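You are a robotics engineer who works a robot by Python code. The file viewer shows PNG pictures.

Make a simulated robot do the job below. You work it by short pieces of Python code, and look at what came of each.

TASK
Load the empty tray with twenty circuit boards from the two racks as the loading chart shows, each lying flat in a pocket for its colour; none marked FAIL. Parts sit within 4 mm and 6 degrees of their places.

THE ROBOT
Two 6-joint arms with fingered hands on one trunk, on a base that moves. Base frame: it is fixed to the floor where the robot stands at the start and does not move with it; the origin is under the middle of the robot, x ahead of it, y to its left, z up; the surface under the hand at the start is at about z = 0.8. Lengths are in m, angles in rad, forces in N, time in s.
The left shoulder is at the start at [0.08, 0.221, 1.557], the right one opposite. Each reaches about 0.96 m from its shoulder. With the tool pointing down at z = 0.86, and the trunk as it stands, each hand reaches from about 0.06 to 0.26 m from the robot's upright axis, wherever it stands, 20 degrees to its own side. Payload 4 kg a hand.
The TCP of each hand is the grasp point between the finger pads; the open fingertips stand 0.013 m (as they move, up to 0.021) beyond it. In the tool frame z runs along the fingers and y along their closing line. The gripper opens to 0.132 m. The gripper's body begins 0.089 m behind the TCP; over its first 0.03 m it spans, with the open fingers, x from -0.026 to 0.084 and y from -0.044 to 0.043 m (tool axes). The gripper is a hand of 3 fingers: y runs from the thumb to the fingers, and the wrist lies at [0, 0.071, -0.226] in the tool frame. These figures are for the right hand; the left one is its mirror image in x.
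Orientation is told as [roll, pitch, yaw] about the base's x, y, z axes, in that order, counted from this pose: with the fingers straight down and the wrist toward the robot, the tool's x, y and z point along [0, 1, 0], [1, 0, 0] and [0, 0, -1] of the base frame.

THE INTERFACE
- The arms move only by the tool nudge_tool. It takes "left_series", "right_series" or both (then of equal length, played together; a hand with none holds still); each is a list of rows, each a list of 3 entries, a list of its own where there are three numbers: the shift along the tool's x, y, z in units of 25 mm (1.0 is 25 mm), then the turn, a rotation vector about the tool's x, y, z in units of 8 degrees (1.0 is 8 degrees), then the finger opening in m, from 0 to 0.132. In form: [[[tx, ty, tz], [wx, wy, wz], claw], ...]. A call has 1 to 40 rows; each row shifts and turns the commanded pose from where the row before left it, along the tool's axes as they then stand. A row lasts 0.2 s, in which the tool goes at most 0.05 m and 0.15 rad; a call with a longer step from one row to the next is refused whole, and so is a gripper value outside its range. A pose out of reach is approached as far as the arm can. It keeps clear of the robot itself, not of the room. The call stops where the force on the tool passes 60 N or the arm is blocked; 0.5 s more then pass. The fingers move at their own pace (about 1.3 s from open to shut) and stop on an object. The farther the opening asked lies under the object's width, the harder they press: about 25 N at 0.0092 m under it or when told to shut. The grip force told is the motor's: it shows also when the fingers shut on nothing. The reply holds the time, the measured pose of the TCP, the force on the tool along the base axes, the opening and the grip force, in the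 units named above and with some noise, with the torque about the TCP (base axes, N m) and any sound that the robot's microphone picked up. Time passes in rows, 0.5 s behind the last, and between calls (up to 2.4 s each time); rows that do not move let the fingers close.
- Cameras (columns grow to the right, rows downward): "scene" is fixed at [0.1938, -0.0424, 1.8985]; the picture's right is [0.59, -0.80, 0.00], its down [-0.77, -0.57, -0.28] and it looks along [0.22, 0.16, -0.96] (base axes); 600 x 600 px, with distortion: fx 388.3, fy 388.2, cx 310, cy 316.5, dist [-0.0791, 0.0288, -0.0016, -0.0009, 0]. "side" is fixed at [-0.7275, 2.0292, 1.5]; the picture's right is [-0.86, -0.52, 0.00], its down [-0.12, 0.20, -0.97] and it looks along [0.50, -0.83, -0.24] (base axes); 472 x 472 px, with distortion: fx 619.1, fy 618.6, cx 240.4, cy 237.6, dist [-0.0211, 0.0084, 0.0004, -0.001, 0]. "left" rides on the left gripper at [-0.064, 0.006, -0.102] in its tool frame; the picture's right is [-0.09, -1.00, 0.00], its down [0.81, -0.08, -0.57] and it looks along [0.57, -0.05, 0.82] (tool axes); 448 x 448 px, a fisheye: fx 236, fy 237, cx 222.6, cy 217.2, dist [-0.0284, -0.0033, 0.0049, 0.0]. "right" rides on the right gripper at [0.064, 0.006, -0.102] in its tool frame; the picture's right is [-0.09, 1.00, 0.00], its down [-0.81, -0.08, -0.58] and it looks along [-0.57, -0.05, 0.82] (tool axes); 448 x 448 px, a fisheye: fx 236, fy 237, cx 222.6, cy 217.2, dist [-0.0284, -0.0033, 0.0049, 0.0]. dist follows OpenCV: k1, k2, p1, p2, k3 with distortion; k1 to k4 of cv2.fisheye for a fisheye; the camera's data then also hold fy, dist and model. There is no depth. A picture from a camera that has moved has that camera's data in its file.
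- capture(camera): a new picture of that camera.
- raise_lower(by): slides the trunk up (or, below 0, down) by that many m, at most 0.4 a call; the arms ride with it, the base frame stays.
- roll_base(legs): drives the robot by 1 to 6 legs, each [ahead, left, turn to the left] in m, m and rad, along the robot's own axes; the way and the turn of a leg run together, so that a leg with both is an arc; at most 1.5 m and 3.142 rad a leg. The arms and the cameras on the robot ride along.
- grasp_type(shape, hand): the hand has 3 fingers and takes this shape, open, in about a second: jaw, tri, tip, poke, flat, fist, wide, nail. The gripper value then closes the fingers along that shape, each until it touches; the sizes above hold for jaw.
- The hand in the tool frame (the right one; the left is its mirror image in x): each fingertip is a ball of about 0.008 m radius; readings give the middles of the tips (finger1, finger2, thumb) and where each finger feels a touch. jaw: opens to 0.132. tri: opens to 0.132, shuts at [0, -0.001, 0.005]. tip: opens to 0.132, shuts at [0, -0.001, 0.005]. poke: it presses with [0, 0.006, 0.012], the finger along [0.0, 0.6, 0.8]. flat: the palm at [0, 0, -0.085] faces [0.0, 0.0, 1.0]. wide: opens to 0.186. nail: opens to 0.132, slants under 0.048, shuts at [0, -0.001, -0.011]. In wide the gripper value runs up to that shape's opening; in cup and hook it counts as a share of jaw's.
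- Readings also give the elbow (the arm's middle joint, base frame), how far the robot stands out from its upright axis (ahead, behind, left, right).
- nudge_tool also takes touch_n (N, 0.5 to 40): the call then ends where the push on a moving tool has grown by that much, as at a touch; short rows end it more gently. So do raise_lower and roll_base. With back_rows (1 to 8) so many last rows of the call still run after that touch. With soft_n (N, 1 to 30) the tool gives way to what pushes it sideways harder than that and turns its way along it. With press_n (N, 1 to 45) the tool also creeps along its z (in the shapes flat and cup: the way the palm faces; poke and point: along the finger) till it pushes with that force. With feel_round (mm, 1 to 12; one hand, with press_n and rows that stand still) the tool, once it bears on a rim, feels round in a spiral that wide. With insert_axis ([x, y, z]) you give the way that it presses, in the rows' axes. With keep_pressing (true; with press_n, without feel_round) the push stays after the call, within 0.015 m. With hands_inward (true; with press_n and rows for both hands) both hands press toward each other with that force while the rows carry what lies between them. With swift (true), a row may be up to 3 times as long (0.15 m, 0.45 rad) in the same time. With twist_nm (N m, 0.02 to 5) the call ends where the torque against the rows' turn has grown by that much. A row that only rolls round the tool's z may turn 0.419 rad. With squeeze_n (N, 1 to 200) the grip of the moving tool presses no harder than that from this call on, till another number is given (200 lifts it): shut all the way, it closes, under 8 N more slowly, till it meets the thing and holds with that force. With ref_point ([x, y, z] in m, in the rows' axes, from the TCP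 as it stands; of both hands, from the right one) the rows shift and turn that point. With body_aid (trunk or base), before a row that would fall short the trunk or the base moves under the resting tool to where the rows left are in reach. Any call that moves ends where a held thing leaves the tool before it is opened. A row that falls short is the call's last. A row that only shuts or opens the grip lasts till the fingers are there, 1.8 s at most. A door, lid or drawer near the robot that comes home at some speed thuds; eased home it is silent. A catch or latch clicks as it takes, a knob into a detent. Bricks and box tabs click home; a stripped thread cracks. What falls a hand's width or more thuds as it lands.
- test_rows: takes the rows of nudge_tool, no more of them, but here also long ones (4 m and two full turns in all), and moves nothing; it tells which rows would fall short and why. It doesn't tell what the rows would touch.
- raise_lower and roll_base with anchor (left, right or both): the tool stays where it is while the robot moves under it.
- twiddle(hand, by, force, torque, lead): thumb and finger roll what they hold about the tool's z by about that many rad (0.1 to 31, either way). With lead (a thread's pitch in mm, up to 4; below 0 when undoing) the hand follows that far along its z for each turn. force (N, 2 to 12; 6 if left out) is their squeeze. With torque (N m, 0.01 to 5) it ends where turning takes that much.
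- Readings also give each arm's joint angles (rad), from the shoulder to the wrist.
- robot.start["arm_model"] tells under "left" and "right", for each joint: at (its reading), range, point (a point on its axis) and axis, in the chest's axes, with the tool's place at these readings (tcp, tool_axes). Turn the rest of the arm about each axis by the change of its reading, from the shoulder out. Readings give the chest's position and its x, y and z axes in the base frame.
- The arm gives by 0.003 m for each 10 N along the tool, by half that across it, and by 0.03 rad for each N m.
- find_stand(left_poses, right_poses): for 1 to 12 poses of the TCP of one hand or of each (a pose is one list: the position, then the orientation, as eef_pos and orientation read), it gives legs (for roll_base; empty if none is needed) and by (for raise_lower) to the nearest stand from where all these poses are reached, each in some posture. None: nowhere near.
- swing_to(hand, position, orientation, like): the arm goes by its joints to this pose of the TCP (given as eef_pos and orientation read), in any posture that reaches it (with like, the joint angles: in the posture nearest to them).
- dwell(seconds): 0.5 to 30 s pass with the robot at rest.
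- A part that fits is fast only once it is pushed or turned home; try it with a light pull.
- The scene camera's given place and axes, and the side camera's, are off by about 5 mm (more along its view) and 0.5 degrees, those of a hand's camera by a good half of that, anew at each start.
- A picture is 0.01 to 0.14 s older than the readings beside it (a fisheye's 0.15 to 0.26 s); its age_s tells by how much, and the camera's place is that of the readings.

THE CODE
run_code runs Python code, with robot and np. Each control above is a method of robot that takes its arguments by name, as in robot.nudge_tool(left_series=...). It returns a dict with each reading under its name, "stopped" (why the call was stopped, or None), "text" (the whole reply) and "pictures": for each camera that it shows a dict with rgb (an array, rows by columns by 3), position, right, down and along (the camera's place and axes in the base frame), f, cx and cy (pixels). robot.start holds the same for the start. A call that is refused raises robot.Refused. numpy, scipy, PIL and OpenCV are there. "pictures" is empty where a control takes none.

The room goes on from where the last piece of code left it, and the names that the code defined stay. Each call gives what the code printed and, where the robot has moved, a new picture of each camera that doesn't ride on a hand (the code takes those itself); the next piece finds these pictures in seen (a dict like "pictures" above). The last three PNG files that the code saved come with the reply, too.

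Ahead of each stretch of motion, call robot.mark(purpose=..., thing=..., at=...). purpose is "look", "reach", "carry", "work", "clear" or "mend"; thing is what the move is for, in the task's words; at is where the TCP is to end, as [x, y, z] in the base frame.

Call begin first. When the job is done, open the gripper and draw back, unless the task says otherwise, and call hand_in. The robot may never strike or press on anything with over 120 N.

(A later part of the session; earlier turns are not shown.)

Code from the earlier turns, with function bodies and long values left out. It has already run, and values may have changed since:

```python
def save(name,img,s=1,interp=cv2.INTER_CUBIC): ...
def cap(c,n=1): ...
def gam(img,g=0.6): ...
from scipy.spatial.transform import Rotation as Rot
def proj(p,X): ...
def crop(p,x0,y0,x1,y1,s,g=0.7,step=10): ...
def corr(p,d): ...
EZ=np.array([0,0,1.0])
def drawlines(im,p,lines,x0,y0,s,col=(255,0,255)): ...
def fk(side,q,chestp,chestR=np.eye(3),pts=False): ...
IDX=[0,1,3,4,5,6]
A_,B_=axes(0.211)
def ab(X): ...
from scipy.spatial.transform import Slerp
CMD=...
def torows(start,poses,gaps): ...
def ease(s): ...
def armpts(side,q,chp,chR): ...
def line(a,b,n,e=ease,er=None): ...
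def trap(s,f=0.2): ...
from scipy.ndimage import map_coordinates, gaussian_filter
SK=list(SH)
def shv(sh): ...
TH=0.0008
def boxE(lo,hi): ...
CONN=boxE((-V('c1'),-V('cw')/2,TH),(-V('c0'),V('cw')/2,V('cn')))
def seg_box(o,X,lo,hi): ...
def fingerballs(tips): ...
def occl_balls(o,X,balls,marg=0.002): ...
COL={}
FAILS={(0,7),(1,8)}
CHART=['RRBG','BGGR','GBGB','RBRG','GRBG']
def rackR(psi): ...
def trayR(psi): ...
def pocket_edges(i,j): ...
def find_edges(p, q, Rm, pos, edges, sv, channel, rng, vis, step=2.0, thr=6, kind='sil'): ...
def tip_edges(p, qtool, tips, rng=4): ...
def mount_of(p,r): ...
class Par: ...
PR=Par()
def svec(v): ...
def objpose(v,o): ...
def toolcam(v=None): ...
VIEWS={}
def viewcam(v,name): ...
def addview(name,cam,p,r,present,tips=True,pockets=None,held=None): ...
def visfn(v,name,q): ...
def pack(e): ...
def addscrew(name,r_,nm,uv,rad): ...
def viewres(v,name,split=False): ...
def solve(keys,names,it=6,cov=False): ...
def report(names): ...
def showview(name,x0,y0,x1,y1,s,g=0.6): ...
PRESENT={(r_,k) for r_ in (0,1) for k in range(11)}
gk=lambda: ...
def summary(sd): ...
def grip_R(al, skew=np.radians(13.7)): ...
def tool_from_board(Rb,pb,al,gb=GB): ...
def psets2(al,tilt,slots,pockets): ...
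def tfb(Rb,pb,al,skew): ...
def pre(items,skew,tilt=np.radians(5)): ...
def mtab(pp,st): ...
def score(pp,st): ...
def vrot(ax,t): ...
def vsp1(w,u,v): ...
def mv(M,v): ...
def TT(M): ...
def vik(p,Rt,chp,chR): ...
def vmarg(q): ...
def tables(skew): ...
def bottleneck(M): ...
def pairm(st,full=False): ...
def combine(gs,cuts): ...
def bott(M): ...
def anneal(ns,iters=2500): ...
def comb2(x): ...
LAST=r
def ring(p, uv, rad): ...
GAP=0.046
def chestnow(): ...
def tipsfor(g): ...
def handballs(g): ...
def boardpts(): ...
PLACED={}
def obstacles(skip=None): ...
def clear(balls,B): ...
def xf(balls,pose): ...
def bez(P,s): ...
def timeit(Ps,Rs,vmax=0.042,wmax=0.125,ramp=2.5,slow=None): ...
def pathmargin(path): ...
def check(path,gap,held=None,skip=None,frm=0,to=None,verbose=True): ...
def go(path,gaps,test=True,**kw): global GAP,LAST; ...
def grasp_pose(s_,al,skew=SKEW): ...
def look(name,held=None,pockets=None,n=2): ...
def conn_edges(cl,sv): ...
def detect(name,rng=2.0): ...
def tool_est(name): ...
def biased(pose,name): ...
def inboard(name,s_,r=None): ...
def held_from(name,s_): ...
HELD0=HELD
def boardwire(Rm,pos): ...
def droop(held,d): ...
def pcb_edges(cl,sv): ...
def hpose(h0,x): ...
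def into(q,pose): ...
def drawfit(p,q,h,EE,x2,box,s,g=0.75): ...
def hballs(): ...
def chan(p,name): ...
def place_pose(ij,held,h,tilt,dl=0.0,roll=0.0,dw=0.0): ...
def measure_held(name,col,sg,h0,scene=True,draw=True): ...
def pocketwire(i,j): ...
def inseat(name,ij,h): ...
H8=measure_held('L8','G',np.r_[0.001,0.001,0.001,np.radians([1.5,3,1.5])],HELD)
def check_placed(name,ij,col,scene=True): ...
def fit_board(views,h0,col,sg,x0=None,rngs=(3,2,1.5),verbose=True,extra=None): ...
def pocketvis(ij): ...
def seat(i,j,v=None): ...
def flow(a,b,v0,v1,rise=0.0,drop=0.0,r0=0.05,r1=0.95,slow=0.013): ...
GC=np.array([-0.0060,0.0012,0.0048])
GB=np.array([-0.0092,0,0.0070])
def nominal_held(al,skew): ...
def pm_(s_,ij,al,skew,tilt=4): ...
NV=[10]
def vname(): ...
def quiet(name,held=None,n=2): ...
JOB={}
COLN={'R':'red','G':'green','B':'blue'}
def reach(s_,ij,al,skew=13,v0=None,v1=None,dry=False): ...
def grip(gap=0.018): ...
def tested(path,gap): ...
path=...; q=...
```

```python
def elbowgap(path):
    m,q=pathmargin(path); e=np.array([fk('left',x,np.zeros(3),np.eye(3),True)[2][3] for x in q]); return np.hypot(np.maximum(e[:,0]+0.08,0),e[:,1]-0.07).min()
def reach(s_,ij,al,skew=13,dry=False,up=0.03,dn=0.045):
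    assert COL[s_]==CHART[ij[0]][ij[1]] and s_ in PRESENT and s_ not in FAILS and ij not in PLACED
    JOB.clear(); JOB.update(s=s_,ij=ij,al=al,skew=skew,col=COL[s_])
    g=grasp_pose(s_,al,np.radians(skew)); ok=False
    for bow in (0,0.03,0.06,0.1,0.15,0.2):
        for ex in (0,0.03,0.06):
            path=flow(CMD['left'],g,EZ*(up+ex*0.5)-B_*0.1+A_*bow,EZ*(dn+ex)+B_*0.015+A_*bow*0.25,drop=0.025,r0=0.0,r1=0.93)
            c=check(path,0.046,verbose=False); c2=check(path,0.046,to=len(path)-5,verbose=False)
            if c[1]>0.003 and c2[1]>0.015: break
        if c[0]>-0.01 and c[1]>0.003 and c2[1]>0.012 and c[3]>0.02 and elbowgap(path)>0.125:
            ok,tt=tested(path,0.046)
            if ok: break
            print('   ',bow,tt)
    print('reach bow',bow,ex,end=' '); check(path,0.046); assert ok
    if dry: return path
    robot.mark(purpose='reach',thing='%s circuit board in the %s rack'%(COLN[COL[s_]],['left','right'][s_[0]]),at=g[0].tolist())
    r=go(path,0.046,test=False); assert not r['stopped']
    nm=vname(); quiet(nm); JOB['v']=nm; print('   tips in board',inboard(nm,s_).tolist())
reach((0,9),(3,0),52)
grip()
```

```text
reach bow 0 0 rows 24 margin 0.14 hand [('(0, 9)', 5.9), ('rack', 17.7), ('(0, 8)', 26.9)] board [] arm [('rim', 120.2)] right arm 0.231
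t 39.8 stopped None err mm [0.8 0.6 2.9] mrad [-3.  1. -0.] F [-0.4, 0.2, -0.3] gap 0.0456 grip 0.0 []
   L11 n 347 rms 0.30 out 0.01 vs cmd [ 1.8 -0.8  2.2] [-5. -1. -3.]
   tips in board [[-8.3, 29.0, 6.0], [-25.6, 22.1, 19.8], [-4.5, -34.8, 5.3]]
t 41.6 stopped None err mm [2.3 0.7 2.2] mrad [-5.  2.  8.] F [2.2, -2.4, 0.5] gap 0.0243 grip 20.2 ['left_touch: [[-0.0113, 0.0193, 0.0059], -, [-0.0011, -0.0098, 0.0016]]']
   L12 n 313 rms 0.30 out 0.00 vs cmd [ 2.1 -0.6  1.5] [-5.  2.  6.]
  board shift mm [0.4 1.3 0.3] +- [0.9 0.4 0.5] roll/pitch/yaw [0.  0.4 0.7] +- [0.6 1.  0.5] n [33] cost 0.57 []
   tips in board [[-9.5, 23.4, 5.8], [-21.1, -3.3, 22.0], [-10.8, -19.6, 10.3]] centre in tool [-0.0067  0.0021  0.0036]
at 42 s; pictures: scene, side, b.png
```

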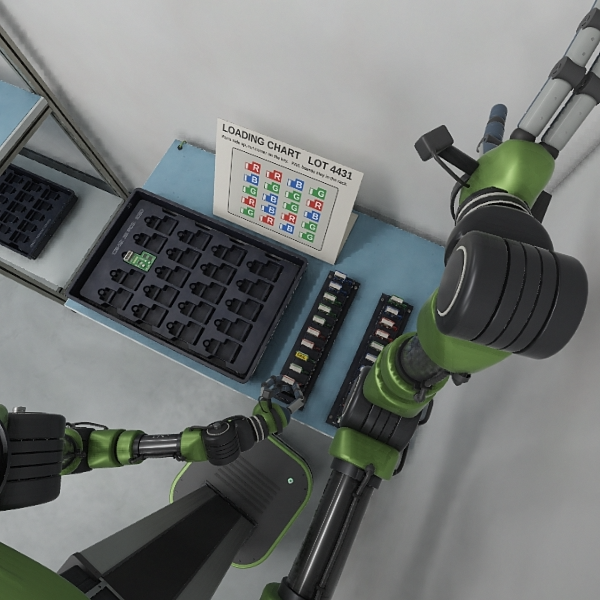

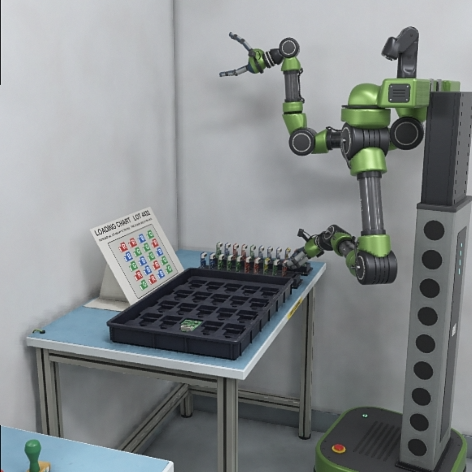

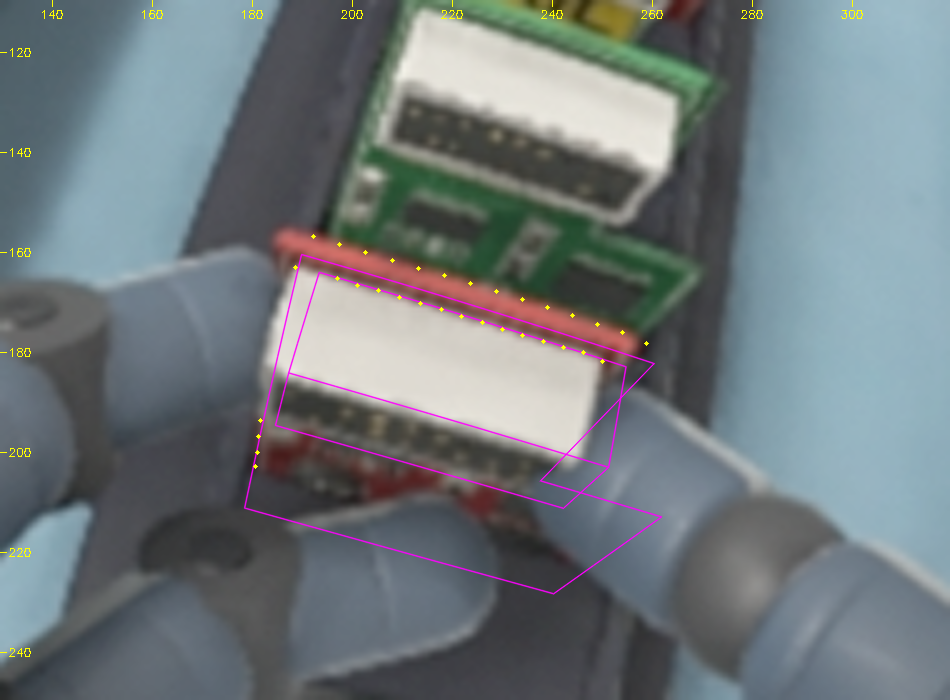

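```python
def fit_held(vw,h0,col,sg):
    # first the sideways shift from the white connector, then the whole pose
    p,q=vw[0][0],vw[0][1]; best=None; img=chan(p,'w'); sh=dict(zip(SK,PR.v['sh']))
    ws=np.arange(-0.03,0.0301,0.00025); prof=0
    for n_ in (0.004,0.006,0.008):
        uv=proj(q,np.c_[np.full_like(ws,-sh['c0']),ws,np.full_like(ws,n_)]@h0[0].T+h0[1]); prof=prof+map_coordinates(img,[uv[:,1],uv[:,0]],order=1)/3
    k=int(round(sh['cw']/2/0.00025)); c=len(ws)//2
    sc_=[(prof[c+d-k+2:c+d-k+8].mean()-prof[c+d-k-8:c+d-k-2].mean()+prof[c+d+k-8:c+d+k-2].mean()-prof[c+d+k+2:c+d+k+8].mean(),d) for d in range(-28,29)]
    dw=max(sc_)[1]*0.00025; h1=(h0[0],h0[1]+h0[0]@[0,dw,0]); print('  sideways %.1f mm'%(dw*1000),end='')
    return fit_board(vw,h1,col,sg,rngs=(4,3,2,1.5))
p=VIEWS['L12']['p']; vw=[(p,toolcam(),fingerballs(LAST['left_fingertips']),0)]
h,x,EE,sd=fit_held(vw,held_from('L12',(0,9)),'R',np.r_[0.001,0.0015,0.001,np.radians([1.5,1,2])]); JOB['h']=h
save('b.png',drawfit(p,vw[0][1],h,EE[0],x[6:8],np.array([130,110,320,250]),5))
def carry(gap=0.018,tilt=4,hh=0.03,roll=0,dry=False,firm=None,rise=0.034,up=0.075):
    ij=JOB['ij']; h=JOB['h']; hv=place_pose(ij,h,hh,np.radians(tilt),dl=-0.002,roll=np.radians(roll)); ok=False
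    for bow in (0,0.03,0.06,0.1,0.15,0.2):
        for ex in (0,0.03,0.06,0.09):
            path=flow(CMD['left'],hv,EZ*(up+ex),EZ*(0.035+ex*0.3)-B_*0.06+A_*bow,rise=rise,r0=0.02,r1=0.93,slow=0.013)
            c=check(path,0.026,h,frm=5,verbose=False); c3=check(path,0.026,droop(h,np.radians(8)),frm=7,verbose=False)
            if c[2]>0.012 and c3[2]>0.005 and c[1]>0.01: break
        if c[0]>-0.01 and c[1]>0.008 and c[2]>0.008 and c3[2]>0.003 and c[3]>0.02 and elbowgap(path)>0.125:
            ok,tt=tested(path,gap)
            if ok: break
            print('   ',bow,tt)
    print('carry bow',bow,ex,end=' '); check(path,0.026,h,frm=5); assert ok
    if dry: return path
    gaps=np.full(len(path),gap)
    if GAP!=gap: gaps[:next(k for k,(p,_) in enumerate(path) if p[2]>CMD['left'][0][2]+(firm or 0.04))+1]=GAP
    robot.mark(purpose='carry',thing='%s circuit board to its pocket (row %d, column %d of the chart)'%(COLN[JOB['col']],ij[0]+1,ij[1]+1),at=place_pose(ij,h,0.008,np.radians(6))[0].tolist())
    r=go(path,gaps,test=False); assert not r['stopped']
    hover_look(np.r_[0.0015,0.0015,0.0012,np.radians([2.5,4,2.5])])
def hover_look(sg,h0=None):
    nm=vname(); h0=h0 or JOB['h']; p=quiet(nm,held=h0); pe,Re=tool_est(nm); S_=cap('scene',2)
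    X,rad=armpts('left',LAST['left_joint angles'],*chestnow()); Y,r2=armpts('right',LAST['right_joint angles'],*chestnow()); arm=np.c_[(np.r_[X[:24],Y]-pe)@Re,np.r_[rad[:24],r2]+0.008]
    vw=[(p,toolcam(),fingerballs(LAST['left_fingertips']),0),(S_,into(corr(S_,PR.v['m_scene']),(pe,Re)),np.r_[hballs(),arm],0.3)]
    h,x,EE,sd=fit_held(vw,h0,JOB['col'],sg); JOB['h']=h; JOB['v']=nm; JOB['sd']=sd; JOB['vw']=vw
    ims=[drawfit(p,vw[0][1],h,EE[0],x[6:8],np.array([150,90,310,250]),5)]
    drawlines(ims[0],viewcam(PR.v,nm),[pocketwire(*JOB['ij'])],150,90,5,(0,255,255))
    c=proj(vw[1][1],h[1]+h[0]@[-0.04,0,0]).astype(int); ims.append(drawfit(S_,vw[1][1],h,EE[1],x[8:10],np.r_[c-25,c+25],16))
    save('a.png',np.concatenate(ims,1)); inseat(nm,JOB['ij'],h)
carry()
```

```text
sideways 4.0 mm  board shift mm [-0.4 -0.5 -0.1] +- [0.4 0.1 0.2] roll/pitch/yaw [-1.1  0.2  3.4] +- [0.5 1.  0.4] n [51] cost 0.39 []
carry bow 0 0.03 rows 24 margin 0.06 hand [('insert', 23.7), ('conn', 24.4), ('(0, 8)', 50.7)] board [('insert', 19.9), ('(0, 8)', 23.1), ('rim', 23.7)] arm [('rim', 134.8)] right arm 0.191
t 47.6 stopped None err mm [-0.2 -1.6 -0.5] mrad [-2.  0.  2.] F [-0.6, -0.2, -0.9] gap 0.021 grip 8.4 ['left_touch: [[-0.0097, 0.0181, 0.0046], -, [-0.0009, -0.0116, 0.0038]]']
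   L13 n 200 rms 0.35 out 0.01 vs cmd [ 0.4 -1.  -1.2] [-3. -0.  4.]
  sideways -1.5 mm  board shift mm [-1.   0.  -1.6] +- [0.4 0.1 0.2] roll/pitch/yaw [ 0.3 -0.6 -2.4] +- [0.5 1.7 0.3] n [54, 25] cost 0.40 [ 0.2 -0.1]
  in seat frame: roll/pitch/yaw [ 0.4 -4.4 -2.1] pinch off [-4.  -1.6 27.1] wide end off [-3.2  1.2 21.4] tips z over insert [30.9 44.1 31.8]
at 48 s; pictures: scene, side, b.png, a.png
```

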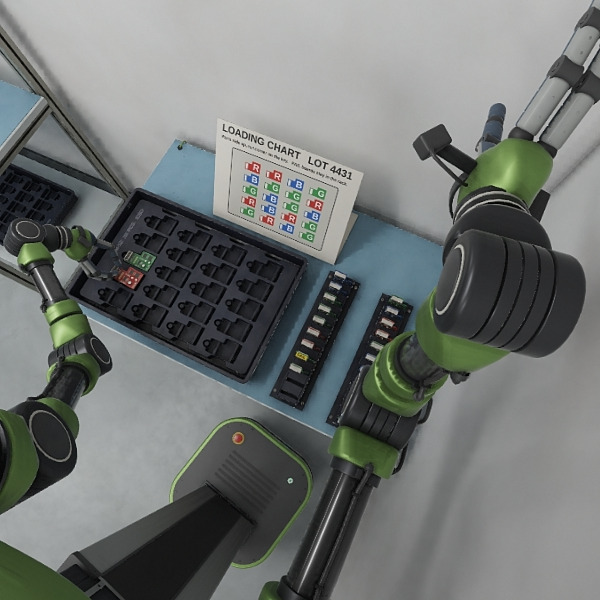

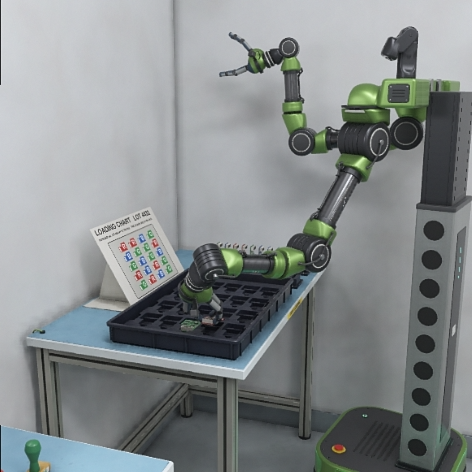

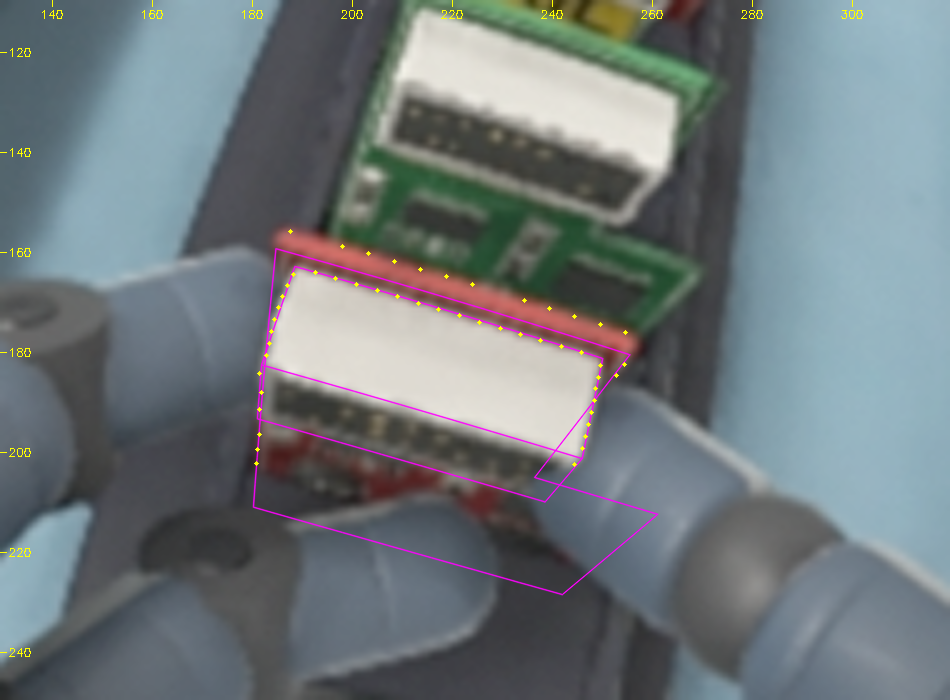

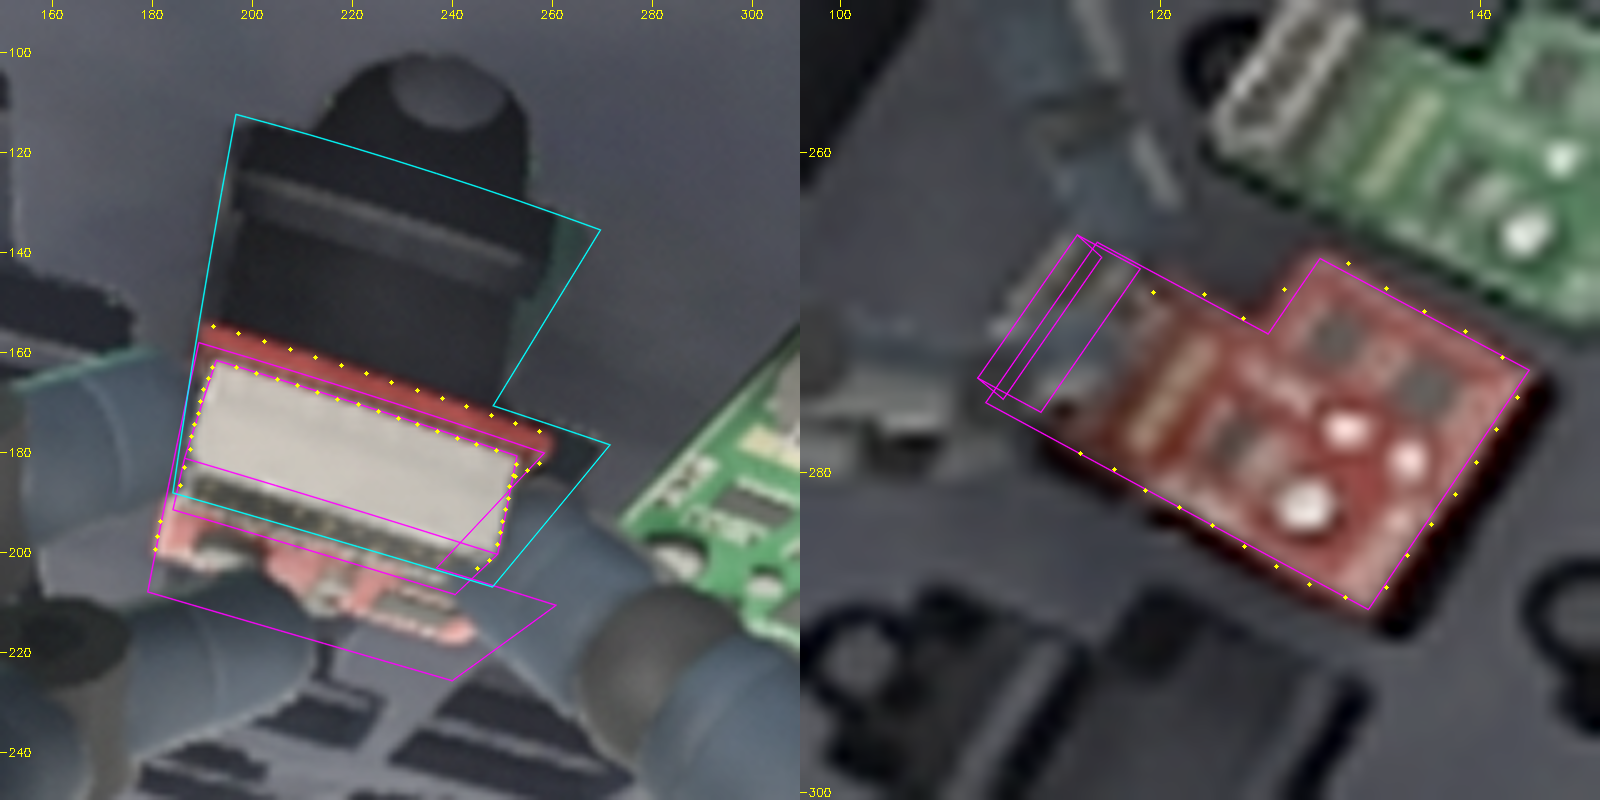

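```python
def fit_held(vw,h0,col,sg,pitch=True):
    p,q,balls=vw[0][:3]; img=chan(p,'w'); sh=dict(zip(SK,PR.v['sh'])); sv=svec(PR.v); sg=np.array(sg)
    ws=np.arange(-0.03,0.0301,0.00025); prof=0
    for n_ in (0.004,0.006,0.008):
        uv=proj(q,np.c_[np.full_like(ws,-sh['c0']),ws,np.full_like(ws,n_)]@h0[0].T+h0[1]); prof=prof+map_coordinates(img,[uv[:,1],uv[:,0]],order=1)/3
    k=int(round(sh['cw']/2/0.00025)); c=len(ws)//2
    sc_=[(prof[c+d-k+2:c+d-k+8].mean()-prof[c+d-k-8:c+d-k-2].mean()+prof[c+d+k-8:c+d+k-2].mean()-prof[c+d+k+2:c+d+k+8].mean(),d) for d in range(-28,29)]
    dw=max(sc_)[1]*0.00025; h1=(h0[0],h0[1]+h0[0]@[0,dw,0]); print('  sideways %.1f mm'%(dw*1000),end='')
    h1=fit_board(vw[:1],h1,col,np.r_[sg[:4],0.002,0.004],rngs=(5,3),verbose=False)[0]
    if pitch:
        f=p['rgbf']; ci='RGB'.index(col); ch=gaussian_filter(f[...,ci]-np.delete(f,ci,2).mean(2)+0.25*f.mean(2),0.6); res=[]
        for d in np.arange(-5,16,0.5):
            h=droop(h1,np.radians(d)); w=np.linspace(-0.032,0.016,25); Xb=np.c_[np.full_like(w,-sh['Lb']),w,np.full_like(w,TH)]; X=Xb@h[0].T+h[1]; cl=h[0].T@(q['position']-h[1])
            ok=~occl_balls(q['position'],X,balls,0.0)&~seg_box(cl,Xb,CONN[0]@sv,CONN[1]@sv+[0,0,0.0012])
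            if ok.sum()<5 or cl[2]<0.004: continue
            uv=proj(q,X[ok]); nr=proj(q,X[ok]+h[0][:,2]*0.001)-uv; nr/=np.linalg.norm(nr,axis=1,keepdims=True)
            g=lambda s:map_coordinates(ch,[(uv+nr*s)[:,1],(uv+nr*s)[:,0]],order=1)
            res.append((np.median(g(-1.2)-g(1.8)),d))
        b=max(res) if res else (0,0)
        if b[0]>16: h1=droop(h1,np.radians(b[1])); sg[4]=np.radians(1); print(' droop %.1f (score %.0f)'%(b[1],b[0]),end='')
        else:
            d=(max(x[1] for x in res) if res else -2)+2; h1=droop(h1,np.radians(d)); sg[4]=np.radians(1); print(' wide end hidden, droop %.1f (score %.0f)'%(d,b[0]),end='')
    return fit_board(vw,h1,col,sg,rngs=(3,2,1.5))
def hover_look(sg,h0=None,again=False):
    h0=h0 or JOB['h']
    if again: nm=JOB['v']; p=VIEWS[nm]['p']
    else: nm=vname(); p=quiet(nm,held=h0)
    pe,Re=tool_est(nm); S_=cap('scene',2)
    X,rad=armpts('left',LAST['left_joint angles'],*chestnow()); Y,r2=armpts('right',LAST['right_joint angles'],*chestnow()); arm=np.c_[(np.r_[X[:24],Y]-pe)@Re,np.r_[rad[:24],r2]+0.008]
    vw=[(p,toolcam(),fingerballs(LAST['left_fingertips']),0),(S_,into(corr(S_,PR.v['m_scene']),(pe,Re)),np.r_[hballs(),arm],0.8)]
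    h,x,EE,sd=fit_held(vw,h0,JOB['col'],sg); JOB['h']=h; JOB['v']=nm; JOB['sd']=sd; JOB['vw']=vw
    ims=[drawfit(p,vw[0][1],h,EE[0],x[6:8],np.array([150,90,310,250]),4)]
    drawlines(ims[0],viewcam(PR.v,nm),[pocketwire(*JOB['ij'])],150,90,4,(0,255,255))
    c=proj(vw[1][1],h[1]+h[0]@[-0.04,0,0]).astype(int); ims.append(drawfit(S_,vw[1][1],h,EE[1],x[8:10],np.r_[c-20,c+20],16))
    save('a.png',np.concatenate(ims,1)); inseat(nm,JOB['ij'],h)
hover_look(np.r_[0.0015,0.0015,0.0012,np.radians([2.5,4,2.5])],again=True)
```

```text
sideways 0.2 mm droop 4.5 (score 39)  board shift mm [ 0.2  0.1 -0.2] +- [0.4 0.1 0.2] roll/pitch/yaw [-0.   0.1 -0.4] +- [0.4 0.2 0.2] n [64, 26] cost 0.32 [-0.1 -0.6]
  in seat frame: roll/pitch/yaw [ 0.3 -8.7 -2.6] pinch off [-3.8 -1.6 27. ] wide end off [-1.8  1.8 15.7] tips z over insert [30.9 44.1 31.8]
at 48 s; pictures: a.png
```

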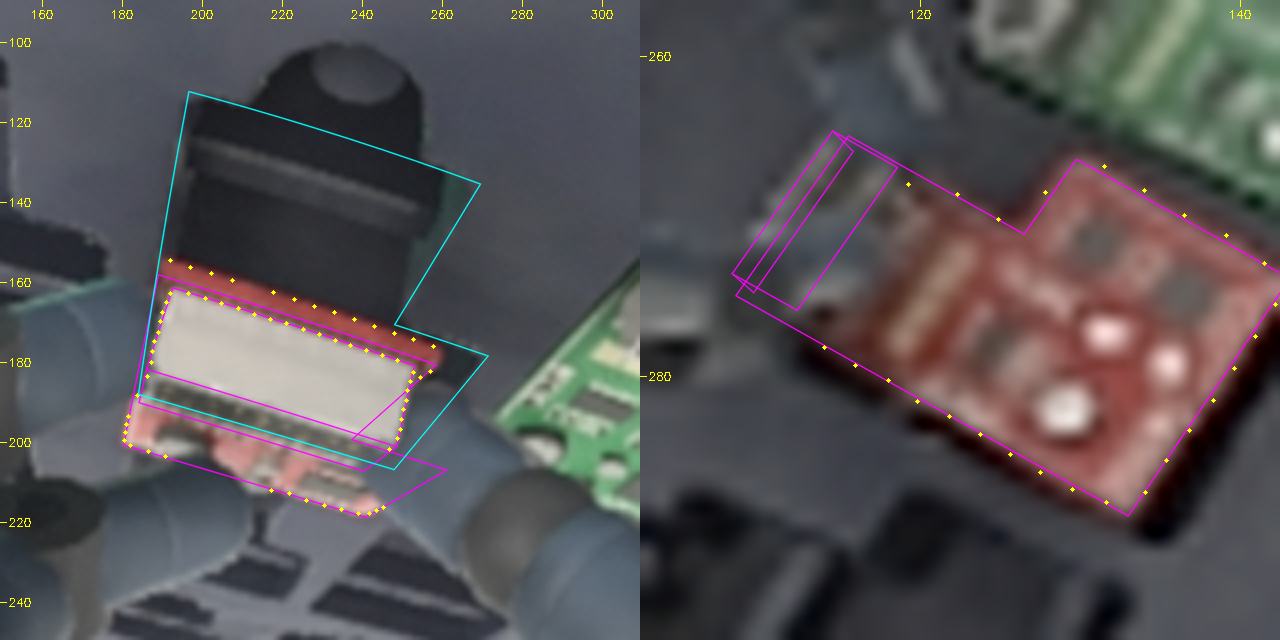

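```python
def lay(clear_=0.0012,dl=-0.0025,roll=0,tilt=None,touch=4.0):
    ij=JOB['ij']; h=JOB['h']; tips=np.array(LAST['left_fingertips']); gap=GAP
    tg=place_pose(ij,h,0.006,np.radians(6.5),dl=dl,roll=np.radians(roll)); z=(tips@tg[1].T+tg[0])[:,2]-PR.v['tray'][2]-[0.0082,0.0082,0.0091]
    hh=0.006+clear_-z.min(); tl=np.degrees(hh/0.062)+0.8 if tilt is None else tilt
    tg=biased(place_pose(ij,h,hh,np.radians(tl),dl=dl,roll=np.radians(roll)),JOB['v'])
    mid=biased(place_pose(ij,h,hh+0.014,np.radians(tl+0.5),dl=dl,roll=np.radians(roll)),JOB['v'])
    path=line(CMD['left'],mid,2,lambda s:s)+line(mid,tg,3,lambda s:s); print('lay h %.1f tilt %.1f'%(hh*1000,tl),end=' '); check(path,0.026)
    r=go(path,gap,touch_n=touch)
    hover_look(np.r_[0.0008,0.001,0.0008,np.radians([1.5,2,1.5])])
def release(open_=0.044,up=0.03,first=None):
    c=CMD['left']; u=(c[0]+EZ*up,c[1]); ij=JOB['ij']
    robot.mark(purpose='clear',thing='%s circuit board in its pocket'%COLN[JOB['col']],at=u[0].tolist())
    path=[c]+line(c,u,3,lambda s:trap(s,0.3)); gaps=[first or open_]*3+[open_]
    r=go(path,gaps); PLACED[ij]=JOB['col']; verify(ij)
def verify(ij,nm=None,out='c.png'):
    if nm is None: nm=vname(); quiet(nm)
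    p=VIEWS[nm]['p']; pe,Re=tool_est(nm); S_=cap('scene',2); col=PLACED[ij]
    X,rad=armpts('left',LAST['left_joint angles'],*chestnow())
    vw=[(p,viewcam(PR.v,nm),xf(fingerballs(LAST['left_fingertips']),(pe,Re)),0),(S_,corr(S_,PR.v['m_scene']),np.r_[xf(hballs(),(pe,Re)),np.c_[X,rad+0.008][:24]],0.1)]
    h,x,EE,sd=fit_board(vw,seat(*ij),col,np.r_[0.003,0.003,0.003,np.radians([3,3,3])],rngs=(6,4,3,2),extra=pocketvis(ij)); RESULT[ij]=x[:6]
    c=proj(vw[0][1],h[1]+h[0]@[-0.03,0,0]).astype(int); ims=[drawfit(p,vw[0][1],h,None,x[6:8],np.r_[c-60,c+60],5)]
    c=proj(vw[1][1],h[1]+h[0]@[-0.04,0,0]).astype(int); ims.append(crop(S_,*np.r_[c-25,c+25],12)); save(out,np.concatenate(ims,1))
RESULT={}
lay()
```

```text
lay h 5.7 tilt 6.1 rows 5 margin 0.32 hand [('insert', 2.6), ('conn', 14.2), ('rim', 32.1)] board [] arm [('rim', 126.5)] right arm 0.291
t 49.0 stopped None err mm [ 0.5 -0.   2.1] mrad [-1.  7. -1.] F [-0.7, 0.5, 2.3] gap 0.021 grip 9.1 ['left_touch: [[-0.0106, 0.0184, 0.0046], -, [-0.0022, -0.0145, 0.0057]]']
   L14 n 173 rms 0.34 out 0.01 vs cmd [ 1.9 -0.6  1.9] [-1.  6.  3.]
  sideways 0.2 mm droop 0.0 (score 51)  board shift mm [-0.   0.   0.1] +- [0.4 0.1 0.2] roll/pitch/yaw [-0.2 -0.1 -0.1] +- [0.4 0.2 0.2] n [59, 25] cost 0.28 [-0.2 -0.5]
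  in seat frame: roll/pitch/yaw [ 0.2 -6.3 -0.3] pinch off [-2.5 -1.5  8.8] wide end off [-1.2 -1.2  0.6] tips z over insert [12.6 26.5 13.7]
at 49 s; pictures: scene, side, a.png
```

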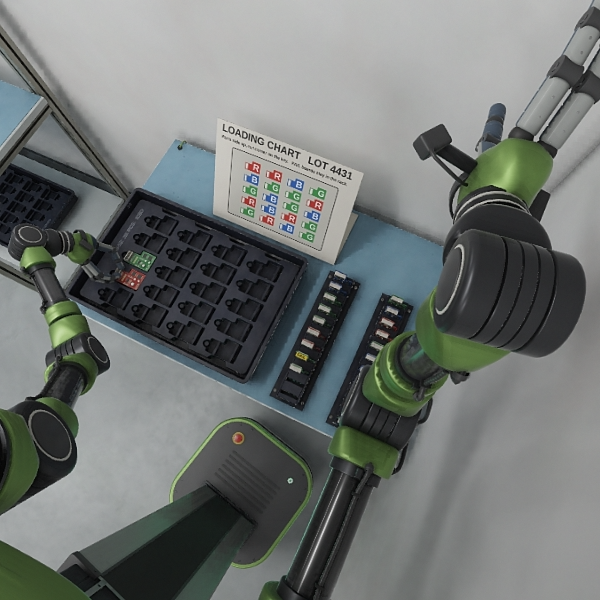

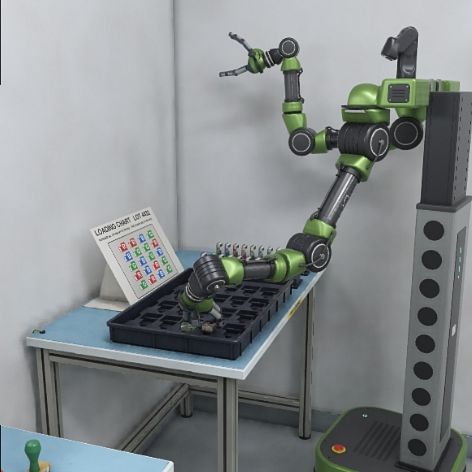

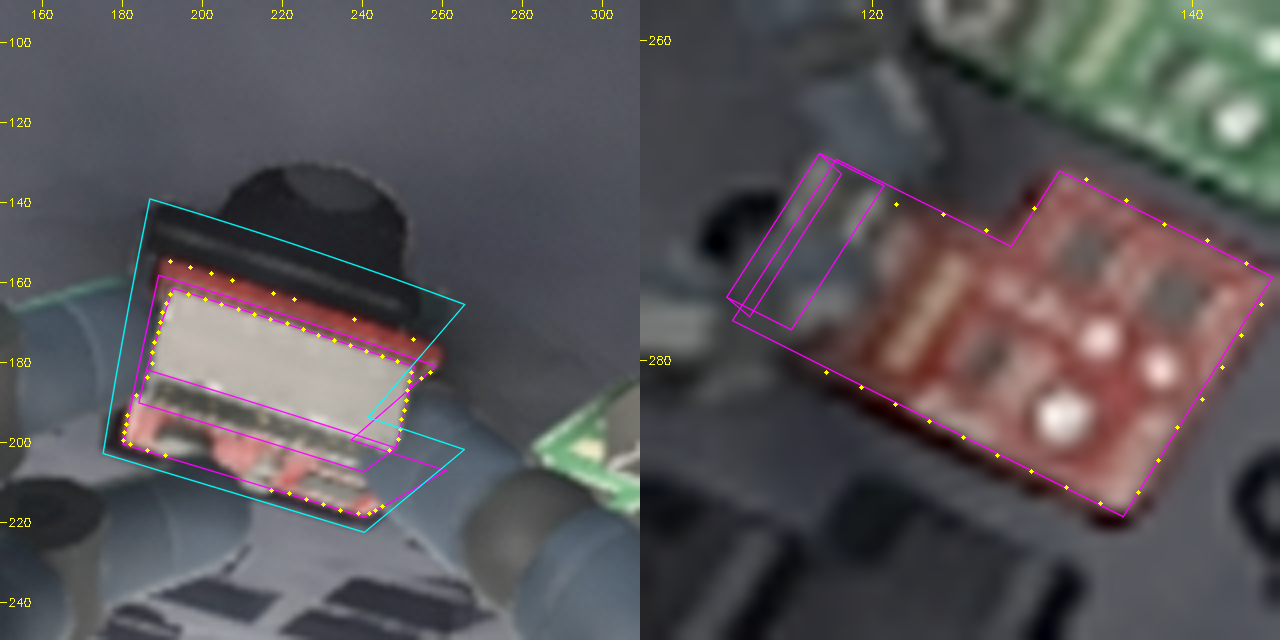

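```python
release()
```

```text
t 51.3 stopped None err mm [ 0.2 -1.5  0.3] mrad [ 1.  5. -1.] F [0.6, -0.1, -0.6] gap 0.0439 grip 0.1 []
   L15 n 269 rms 0.42 out 0.01 vs cmd [ 1.5 -0.8  0.5] [0. 5. 3.]
  board shift mm [ 0.7  0.3 -0.6] +- [0.3 0.1 0.3] roll/pitch/yaw [-0.2  0.3  2.1] +- [0.4 0.2 0.2] n [77, 22] cost 0.25 [ 0.1 -0.2]
at 51 s; pictures: scene, side, c.png
```

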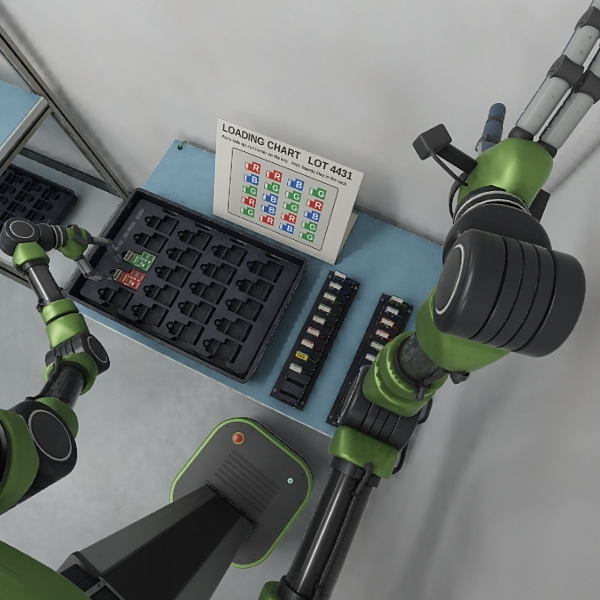

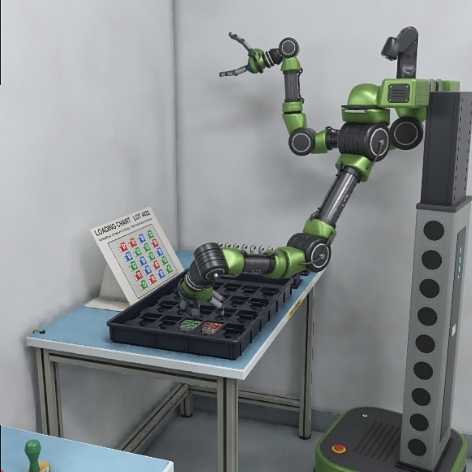

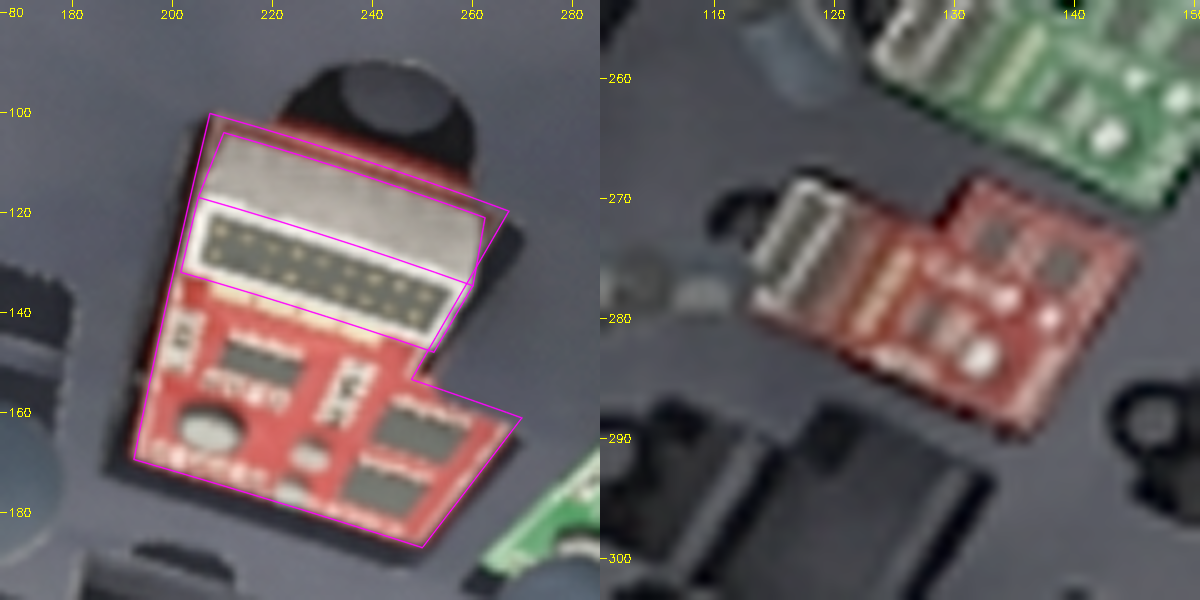

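```python
def grip(gap=0.0222):
    s_=JOB['s']; g=biased(grasp_pose(s_,JOB['al'],np.radians(JOB['skew'])),JOB['v']); d=g[0]-CMD['left'][0]; assert np.linalg.norm(d)<0.007
    r=go([g,g,g],[0.040,0.033,gap],test=False); assert not r['stopped']
    nm=vname(); PRESENT.discard(s_); h0=nominal_held(JOB['al'],JOB['skew']); p=quiet(nm,held=h0)
    h0=held_from(nm,s_); vw=[(p,toolcam(),fingerballs(LAST['left_fingertips']),0)]
    h,x,EE,sd=fit_held(vw,h0,JOB['col'],np.r_[0.001,0.0015,0.001,np.radians([1.5,0.7,1.5])],pitch=False); JOB['h']=h
    tb_=(np.array(LAST['left_fingertips'])-h[1])@h[0]*1000; print('   tips in board',tb_.round(1).tolist())
    save('b.png',drawfit(p,vw[0][1],h,EE[0],x[6:8],np.array([130,110,320,250]),4))
    t=r.get('left_touch'); assert t is not None and t[0] is not None and t[2] is not None
    assert 3<tb_[0,2]<12 and 3<tb_[2,2]<12.5 and -15<tb_[0,0]<-3.5 and -15<tb_[2,0]<-3.5
    JOB['h']=droop(h,np.radians(4))
GC=np.array([-0.0064,0.0012,0.0044]); GB=np.array([-0.0092,0,0.0068])
reach((0,8),(4,0),56); grip(); carry(tilt=7)
```

```text
0.06 left hand would fall short: row 12 (row 12: the arm would meet the robot's body; short by 0.006 m and 0.017 rad; another posture of the arm reaches the last pose; with body_aid the robot looks for a place from which the rows are in reach)
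reach bow 0.1 0 rows 22 margin 0.21 hand [('(0, 8)', 4.7), ('rack', 16.2), ('conn', 26.3)] board [] arm [('rim', 119.3)] right arm 0.251
t 56.5 stopped None err mm [ 0.4 -1.7  2.7] mrad [-6.  3.  5.] F [0.3, 0.2, 1.2] gap 0.0455 grip 0.0 []
   L16 n 384 rms 0.39 out 0.01 vs cmd [ 0.8 -2.7  1.6] [-6.  0.  2.]
   tips in board [[-9.4, 26.7, 6.7], [-27.6, 21.5, 19.2], [-5.4, -36.5, 6.4]]
t 58.4 stopped None err mm [ 0.4 -1.1  3.1] mrad [-2.  2.  2.] F [-0.6, -1.1, 2.1] gap 0.0252 grip 11.7 ['left_touch: [[-0.0113, 0.0182, 0.0052], -, [-0.0009, -0.0113, 0.003]]']
   L17 n 335 rms 0.32 out 0.01 vs cmd [ 1.4 -2.1  1.4] [-2. -2.  4.]
  sideways 3.5 mm  board shift mm [-0.4 -0.2 -0.3] +- [0.3 0.1 0.2] roll/pitch/yaw [-1.1 -0.5  2.2] +- [0.4 0.6 0.3] n [55] cost 0.39 []
   tips in board [[-7.2, 21.3, 6.7], [-23.6, 0.3, 20.3], [-10.4, -23.0, 9.7]]
carry bow 0 0.03 rows 24 margin 0.06 hand [('rim', 20.1), ('insert', 23.7), ('conn', 24.8)] board [('insert', 16.1), ('rim', 22.0), ('(0, 7)', 22.7)] arm [('rim', 117.7)] right arm 0.197
t 63.9 stopped None err mm [ 1.3 -1.7  0.9] mrad [-2.  4.  1.] F [-0.5, -0.9, -0.2] gap 0.0214 grip 5.4 ['left_touch: [[-0.0101, 0.0172, 0.0054], -, [-0.0017, -0.0132, 0.0041]]']
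   L18 n 184 rms 0.32 out 0.01 vs cmd [ 2.4 -2.4  1.3] [-5.  6.  3.]
  sideways -0.8 mm droop 0.0 (score 36)  board shift mm [0.1 0.1 0.1] +- [0.4 0.1 0.2] roll/pitch/yaw [-0.5 -0.1 -1.7] +- [0.4 0.3 0.2] n [67, 26] cost 0.29 [ 0.1 -0.7]
  in seat frame: roll/pitch/yaw [ 0.4 -6.9 -2.1] pinch off [-5.6 -2.4 29.9] wide end off [-4.2  0.3 21. ] tips z over insert [33.3 45.6 34.2]
at 64 s; pictures: scene, side, b.png, a.png
```

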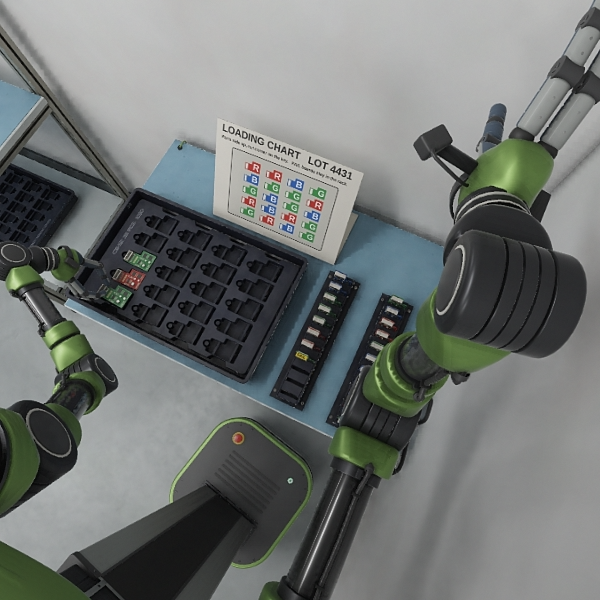

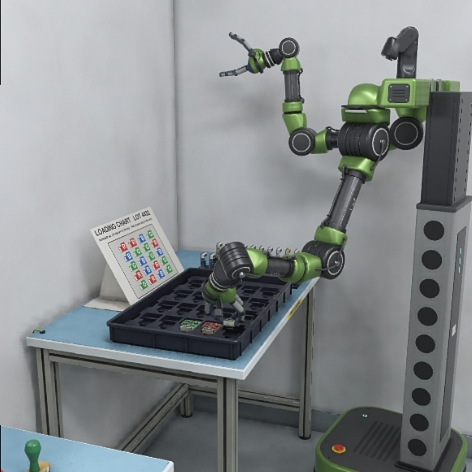

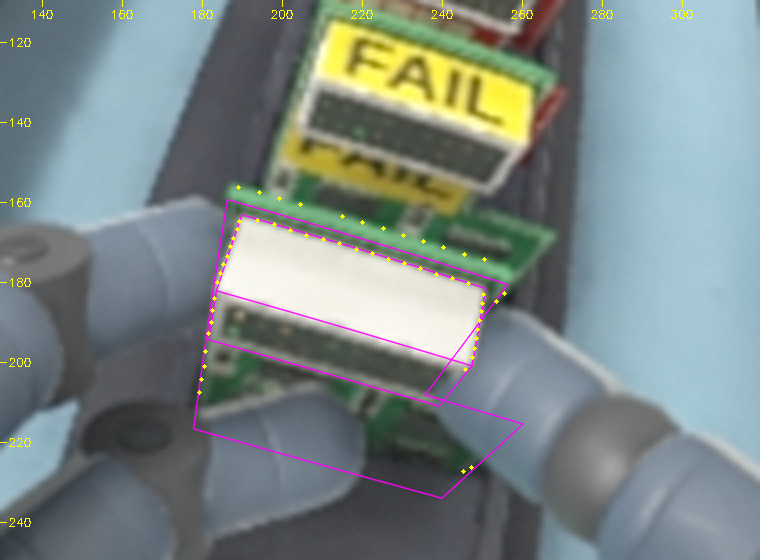

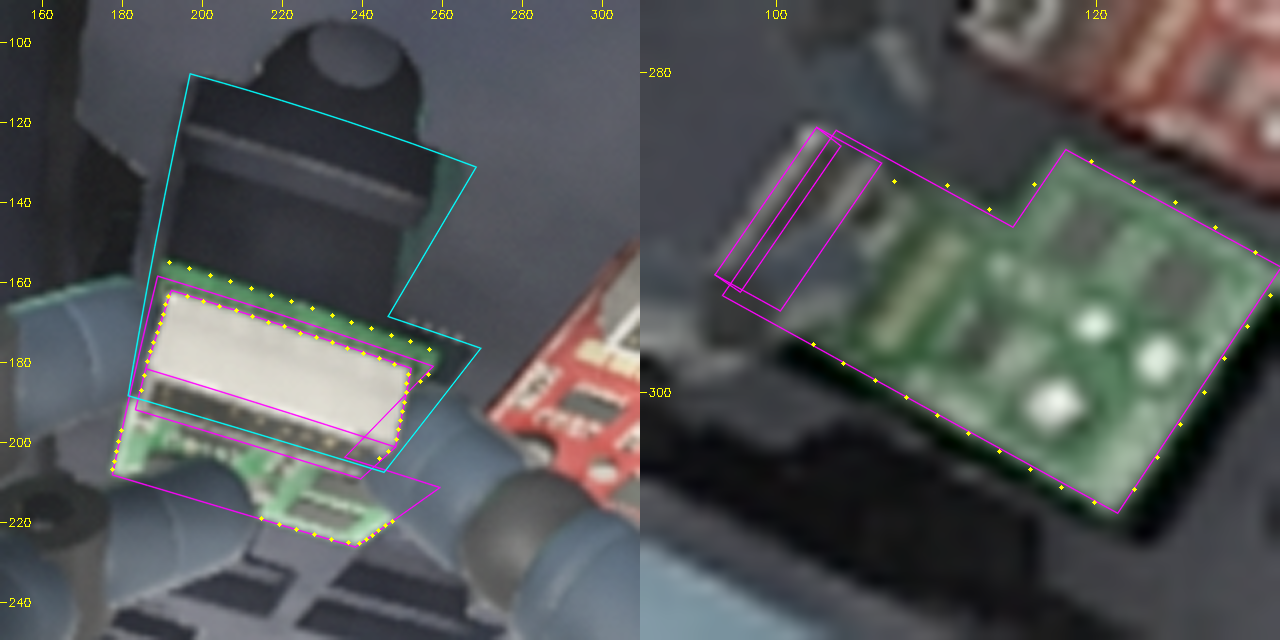

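```python
lay(clear_=0.0025,touch=3.0)
print(LAST['left_touch'],LAST['left_fingertips'])
save('b.png',gam(VIEWS[JOB['v']]['p']['rgb'],0.55),2)
```

```text
lay h 7.5 tilt 7.8 rows 5 margin 0.27 hand [('insert', 1.6), ('rim', 3.2), ('conn', 15.4)] board [] arm [('rim', 131.9)] right arm 0.291
t 65.7 stopped stopped in row 5 (left hand): the force on the tool changed by as much as was asked; the commanded pose now lies on the row's line, as far along as the tool got err mm [0.6 0.6 1.5] mrad [4. 0. 0.] F [-0.5, 0.5, 0.1] gap 0.0229 grip 6.4 ['left_touch: [[-0.0104, 0.0168, 0.0051], -, [-0.0025, -0.0122, 0.0045]]']
   L19 n 185 rms 0.31 out 0.00 vs cmd [ 0.1 -1.5 -0. ] [-1.  0.  3.]
  sideways -0.8 mm droop -0.5 (score 45)  board shift mm [-0.3 -0.1 -0. ] +- [0.4 0.1 0.2] roll/pitch/yaw [ 0.8  0.3 -0.1] +- [0.4 0.3 0.2] n [59, 25] cost 0.25 [-0.5 -0.9]
  in seat frame: roll/pitch/yaw [-0.2 -7.2 -0.3] pinch off [-0.7  0.4  7.5] wide end off [ 0.8  0.7 -1.8] tips z over insert [10.6 23.4 12.7]
[[-0.0104, 0.0168, 0.0051], None, [-0.0025, -0.0122, 0.0045]] [[-0.0124, 0.023, 0.0059], [0.0117, 0.0137, 0.0032], [-0.0003, -0.0186, 0.004]]
at 66 s; pictures: scene, side, a.png, b.png
```

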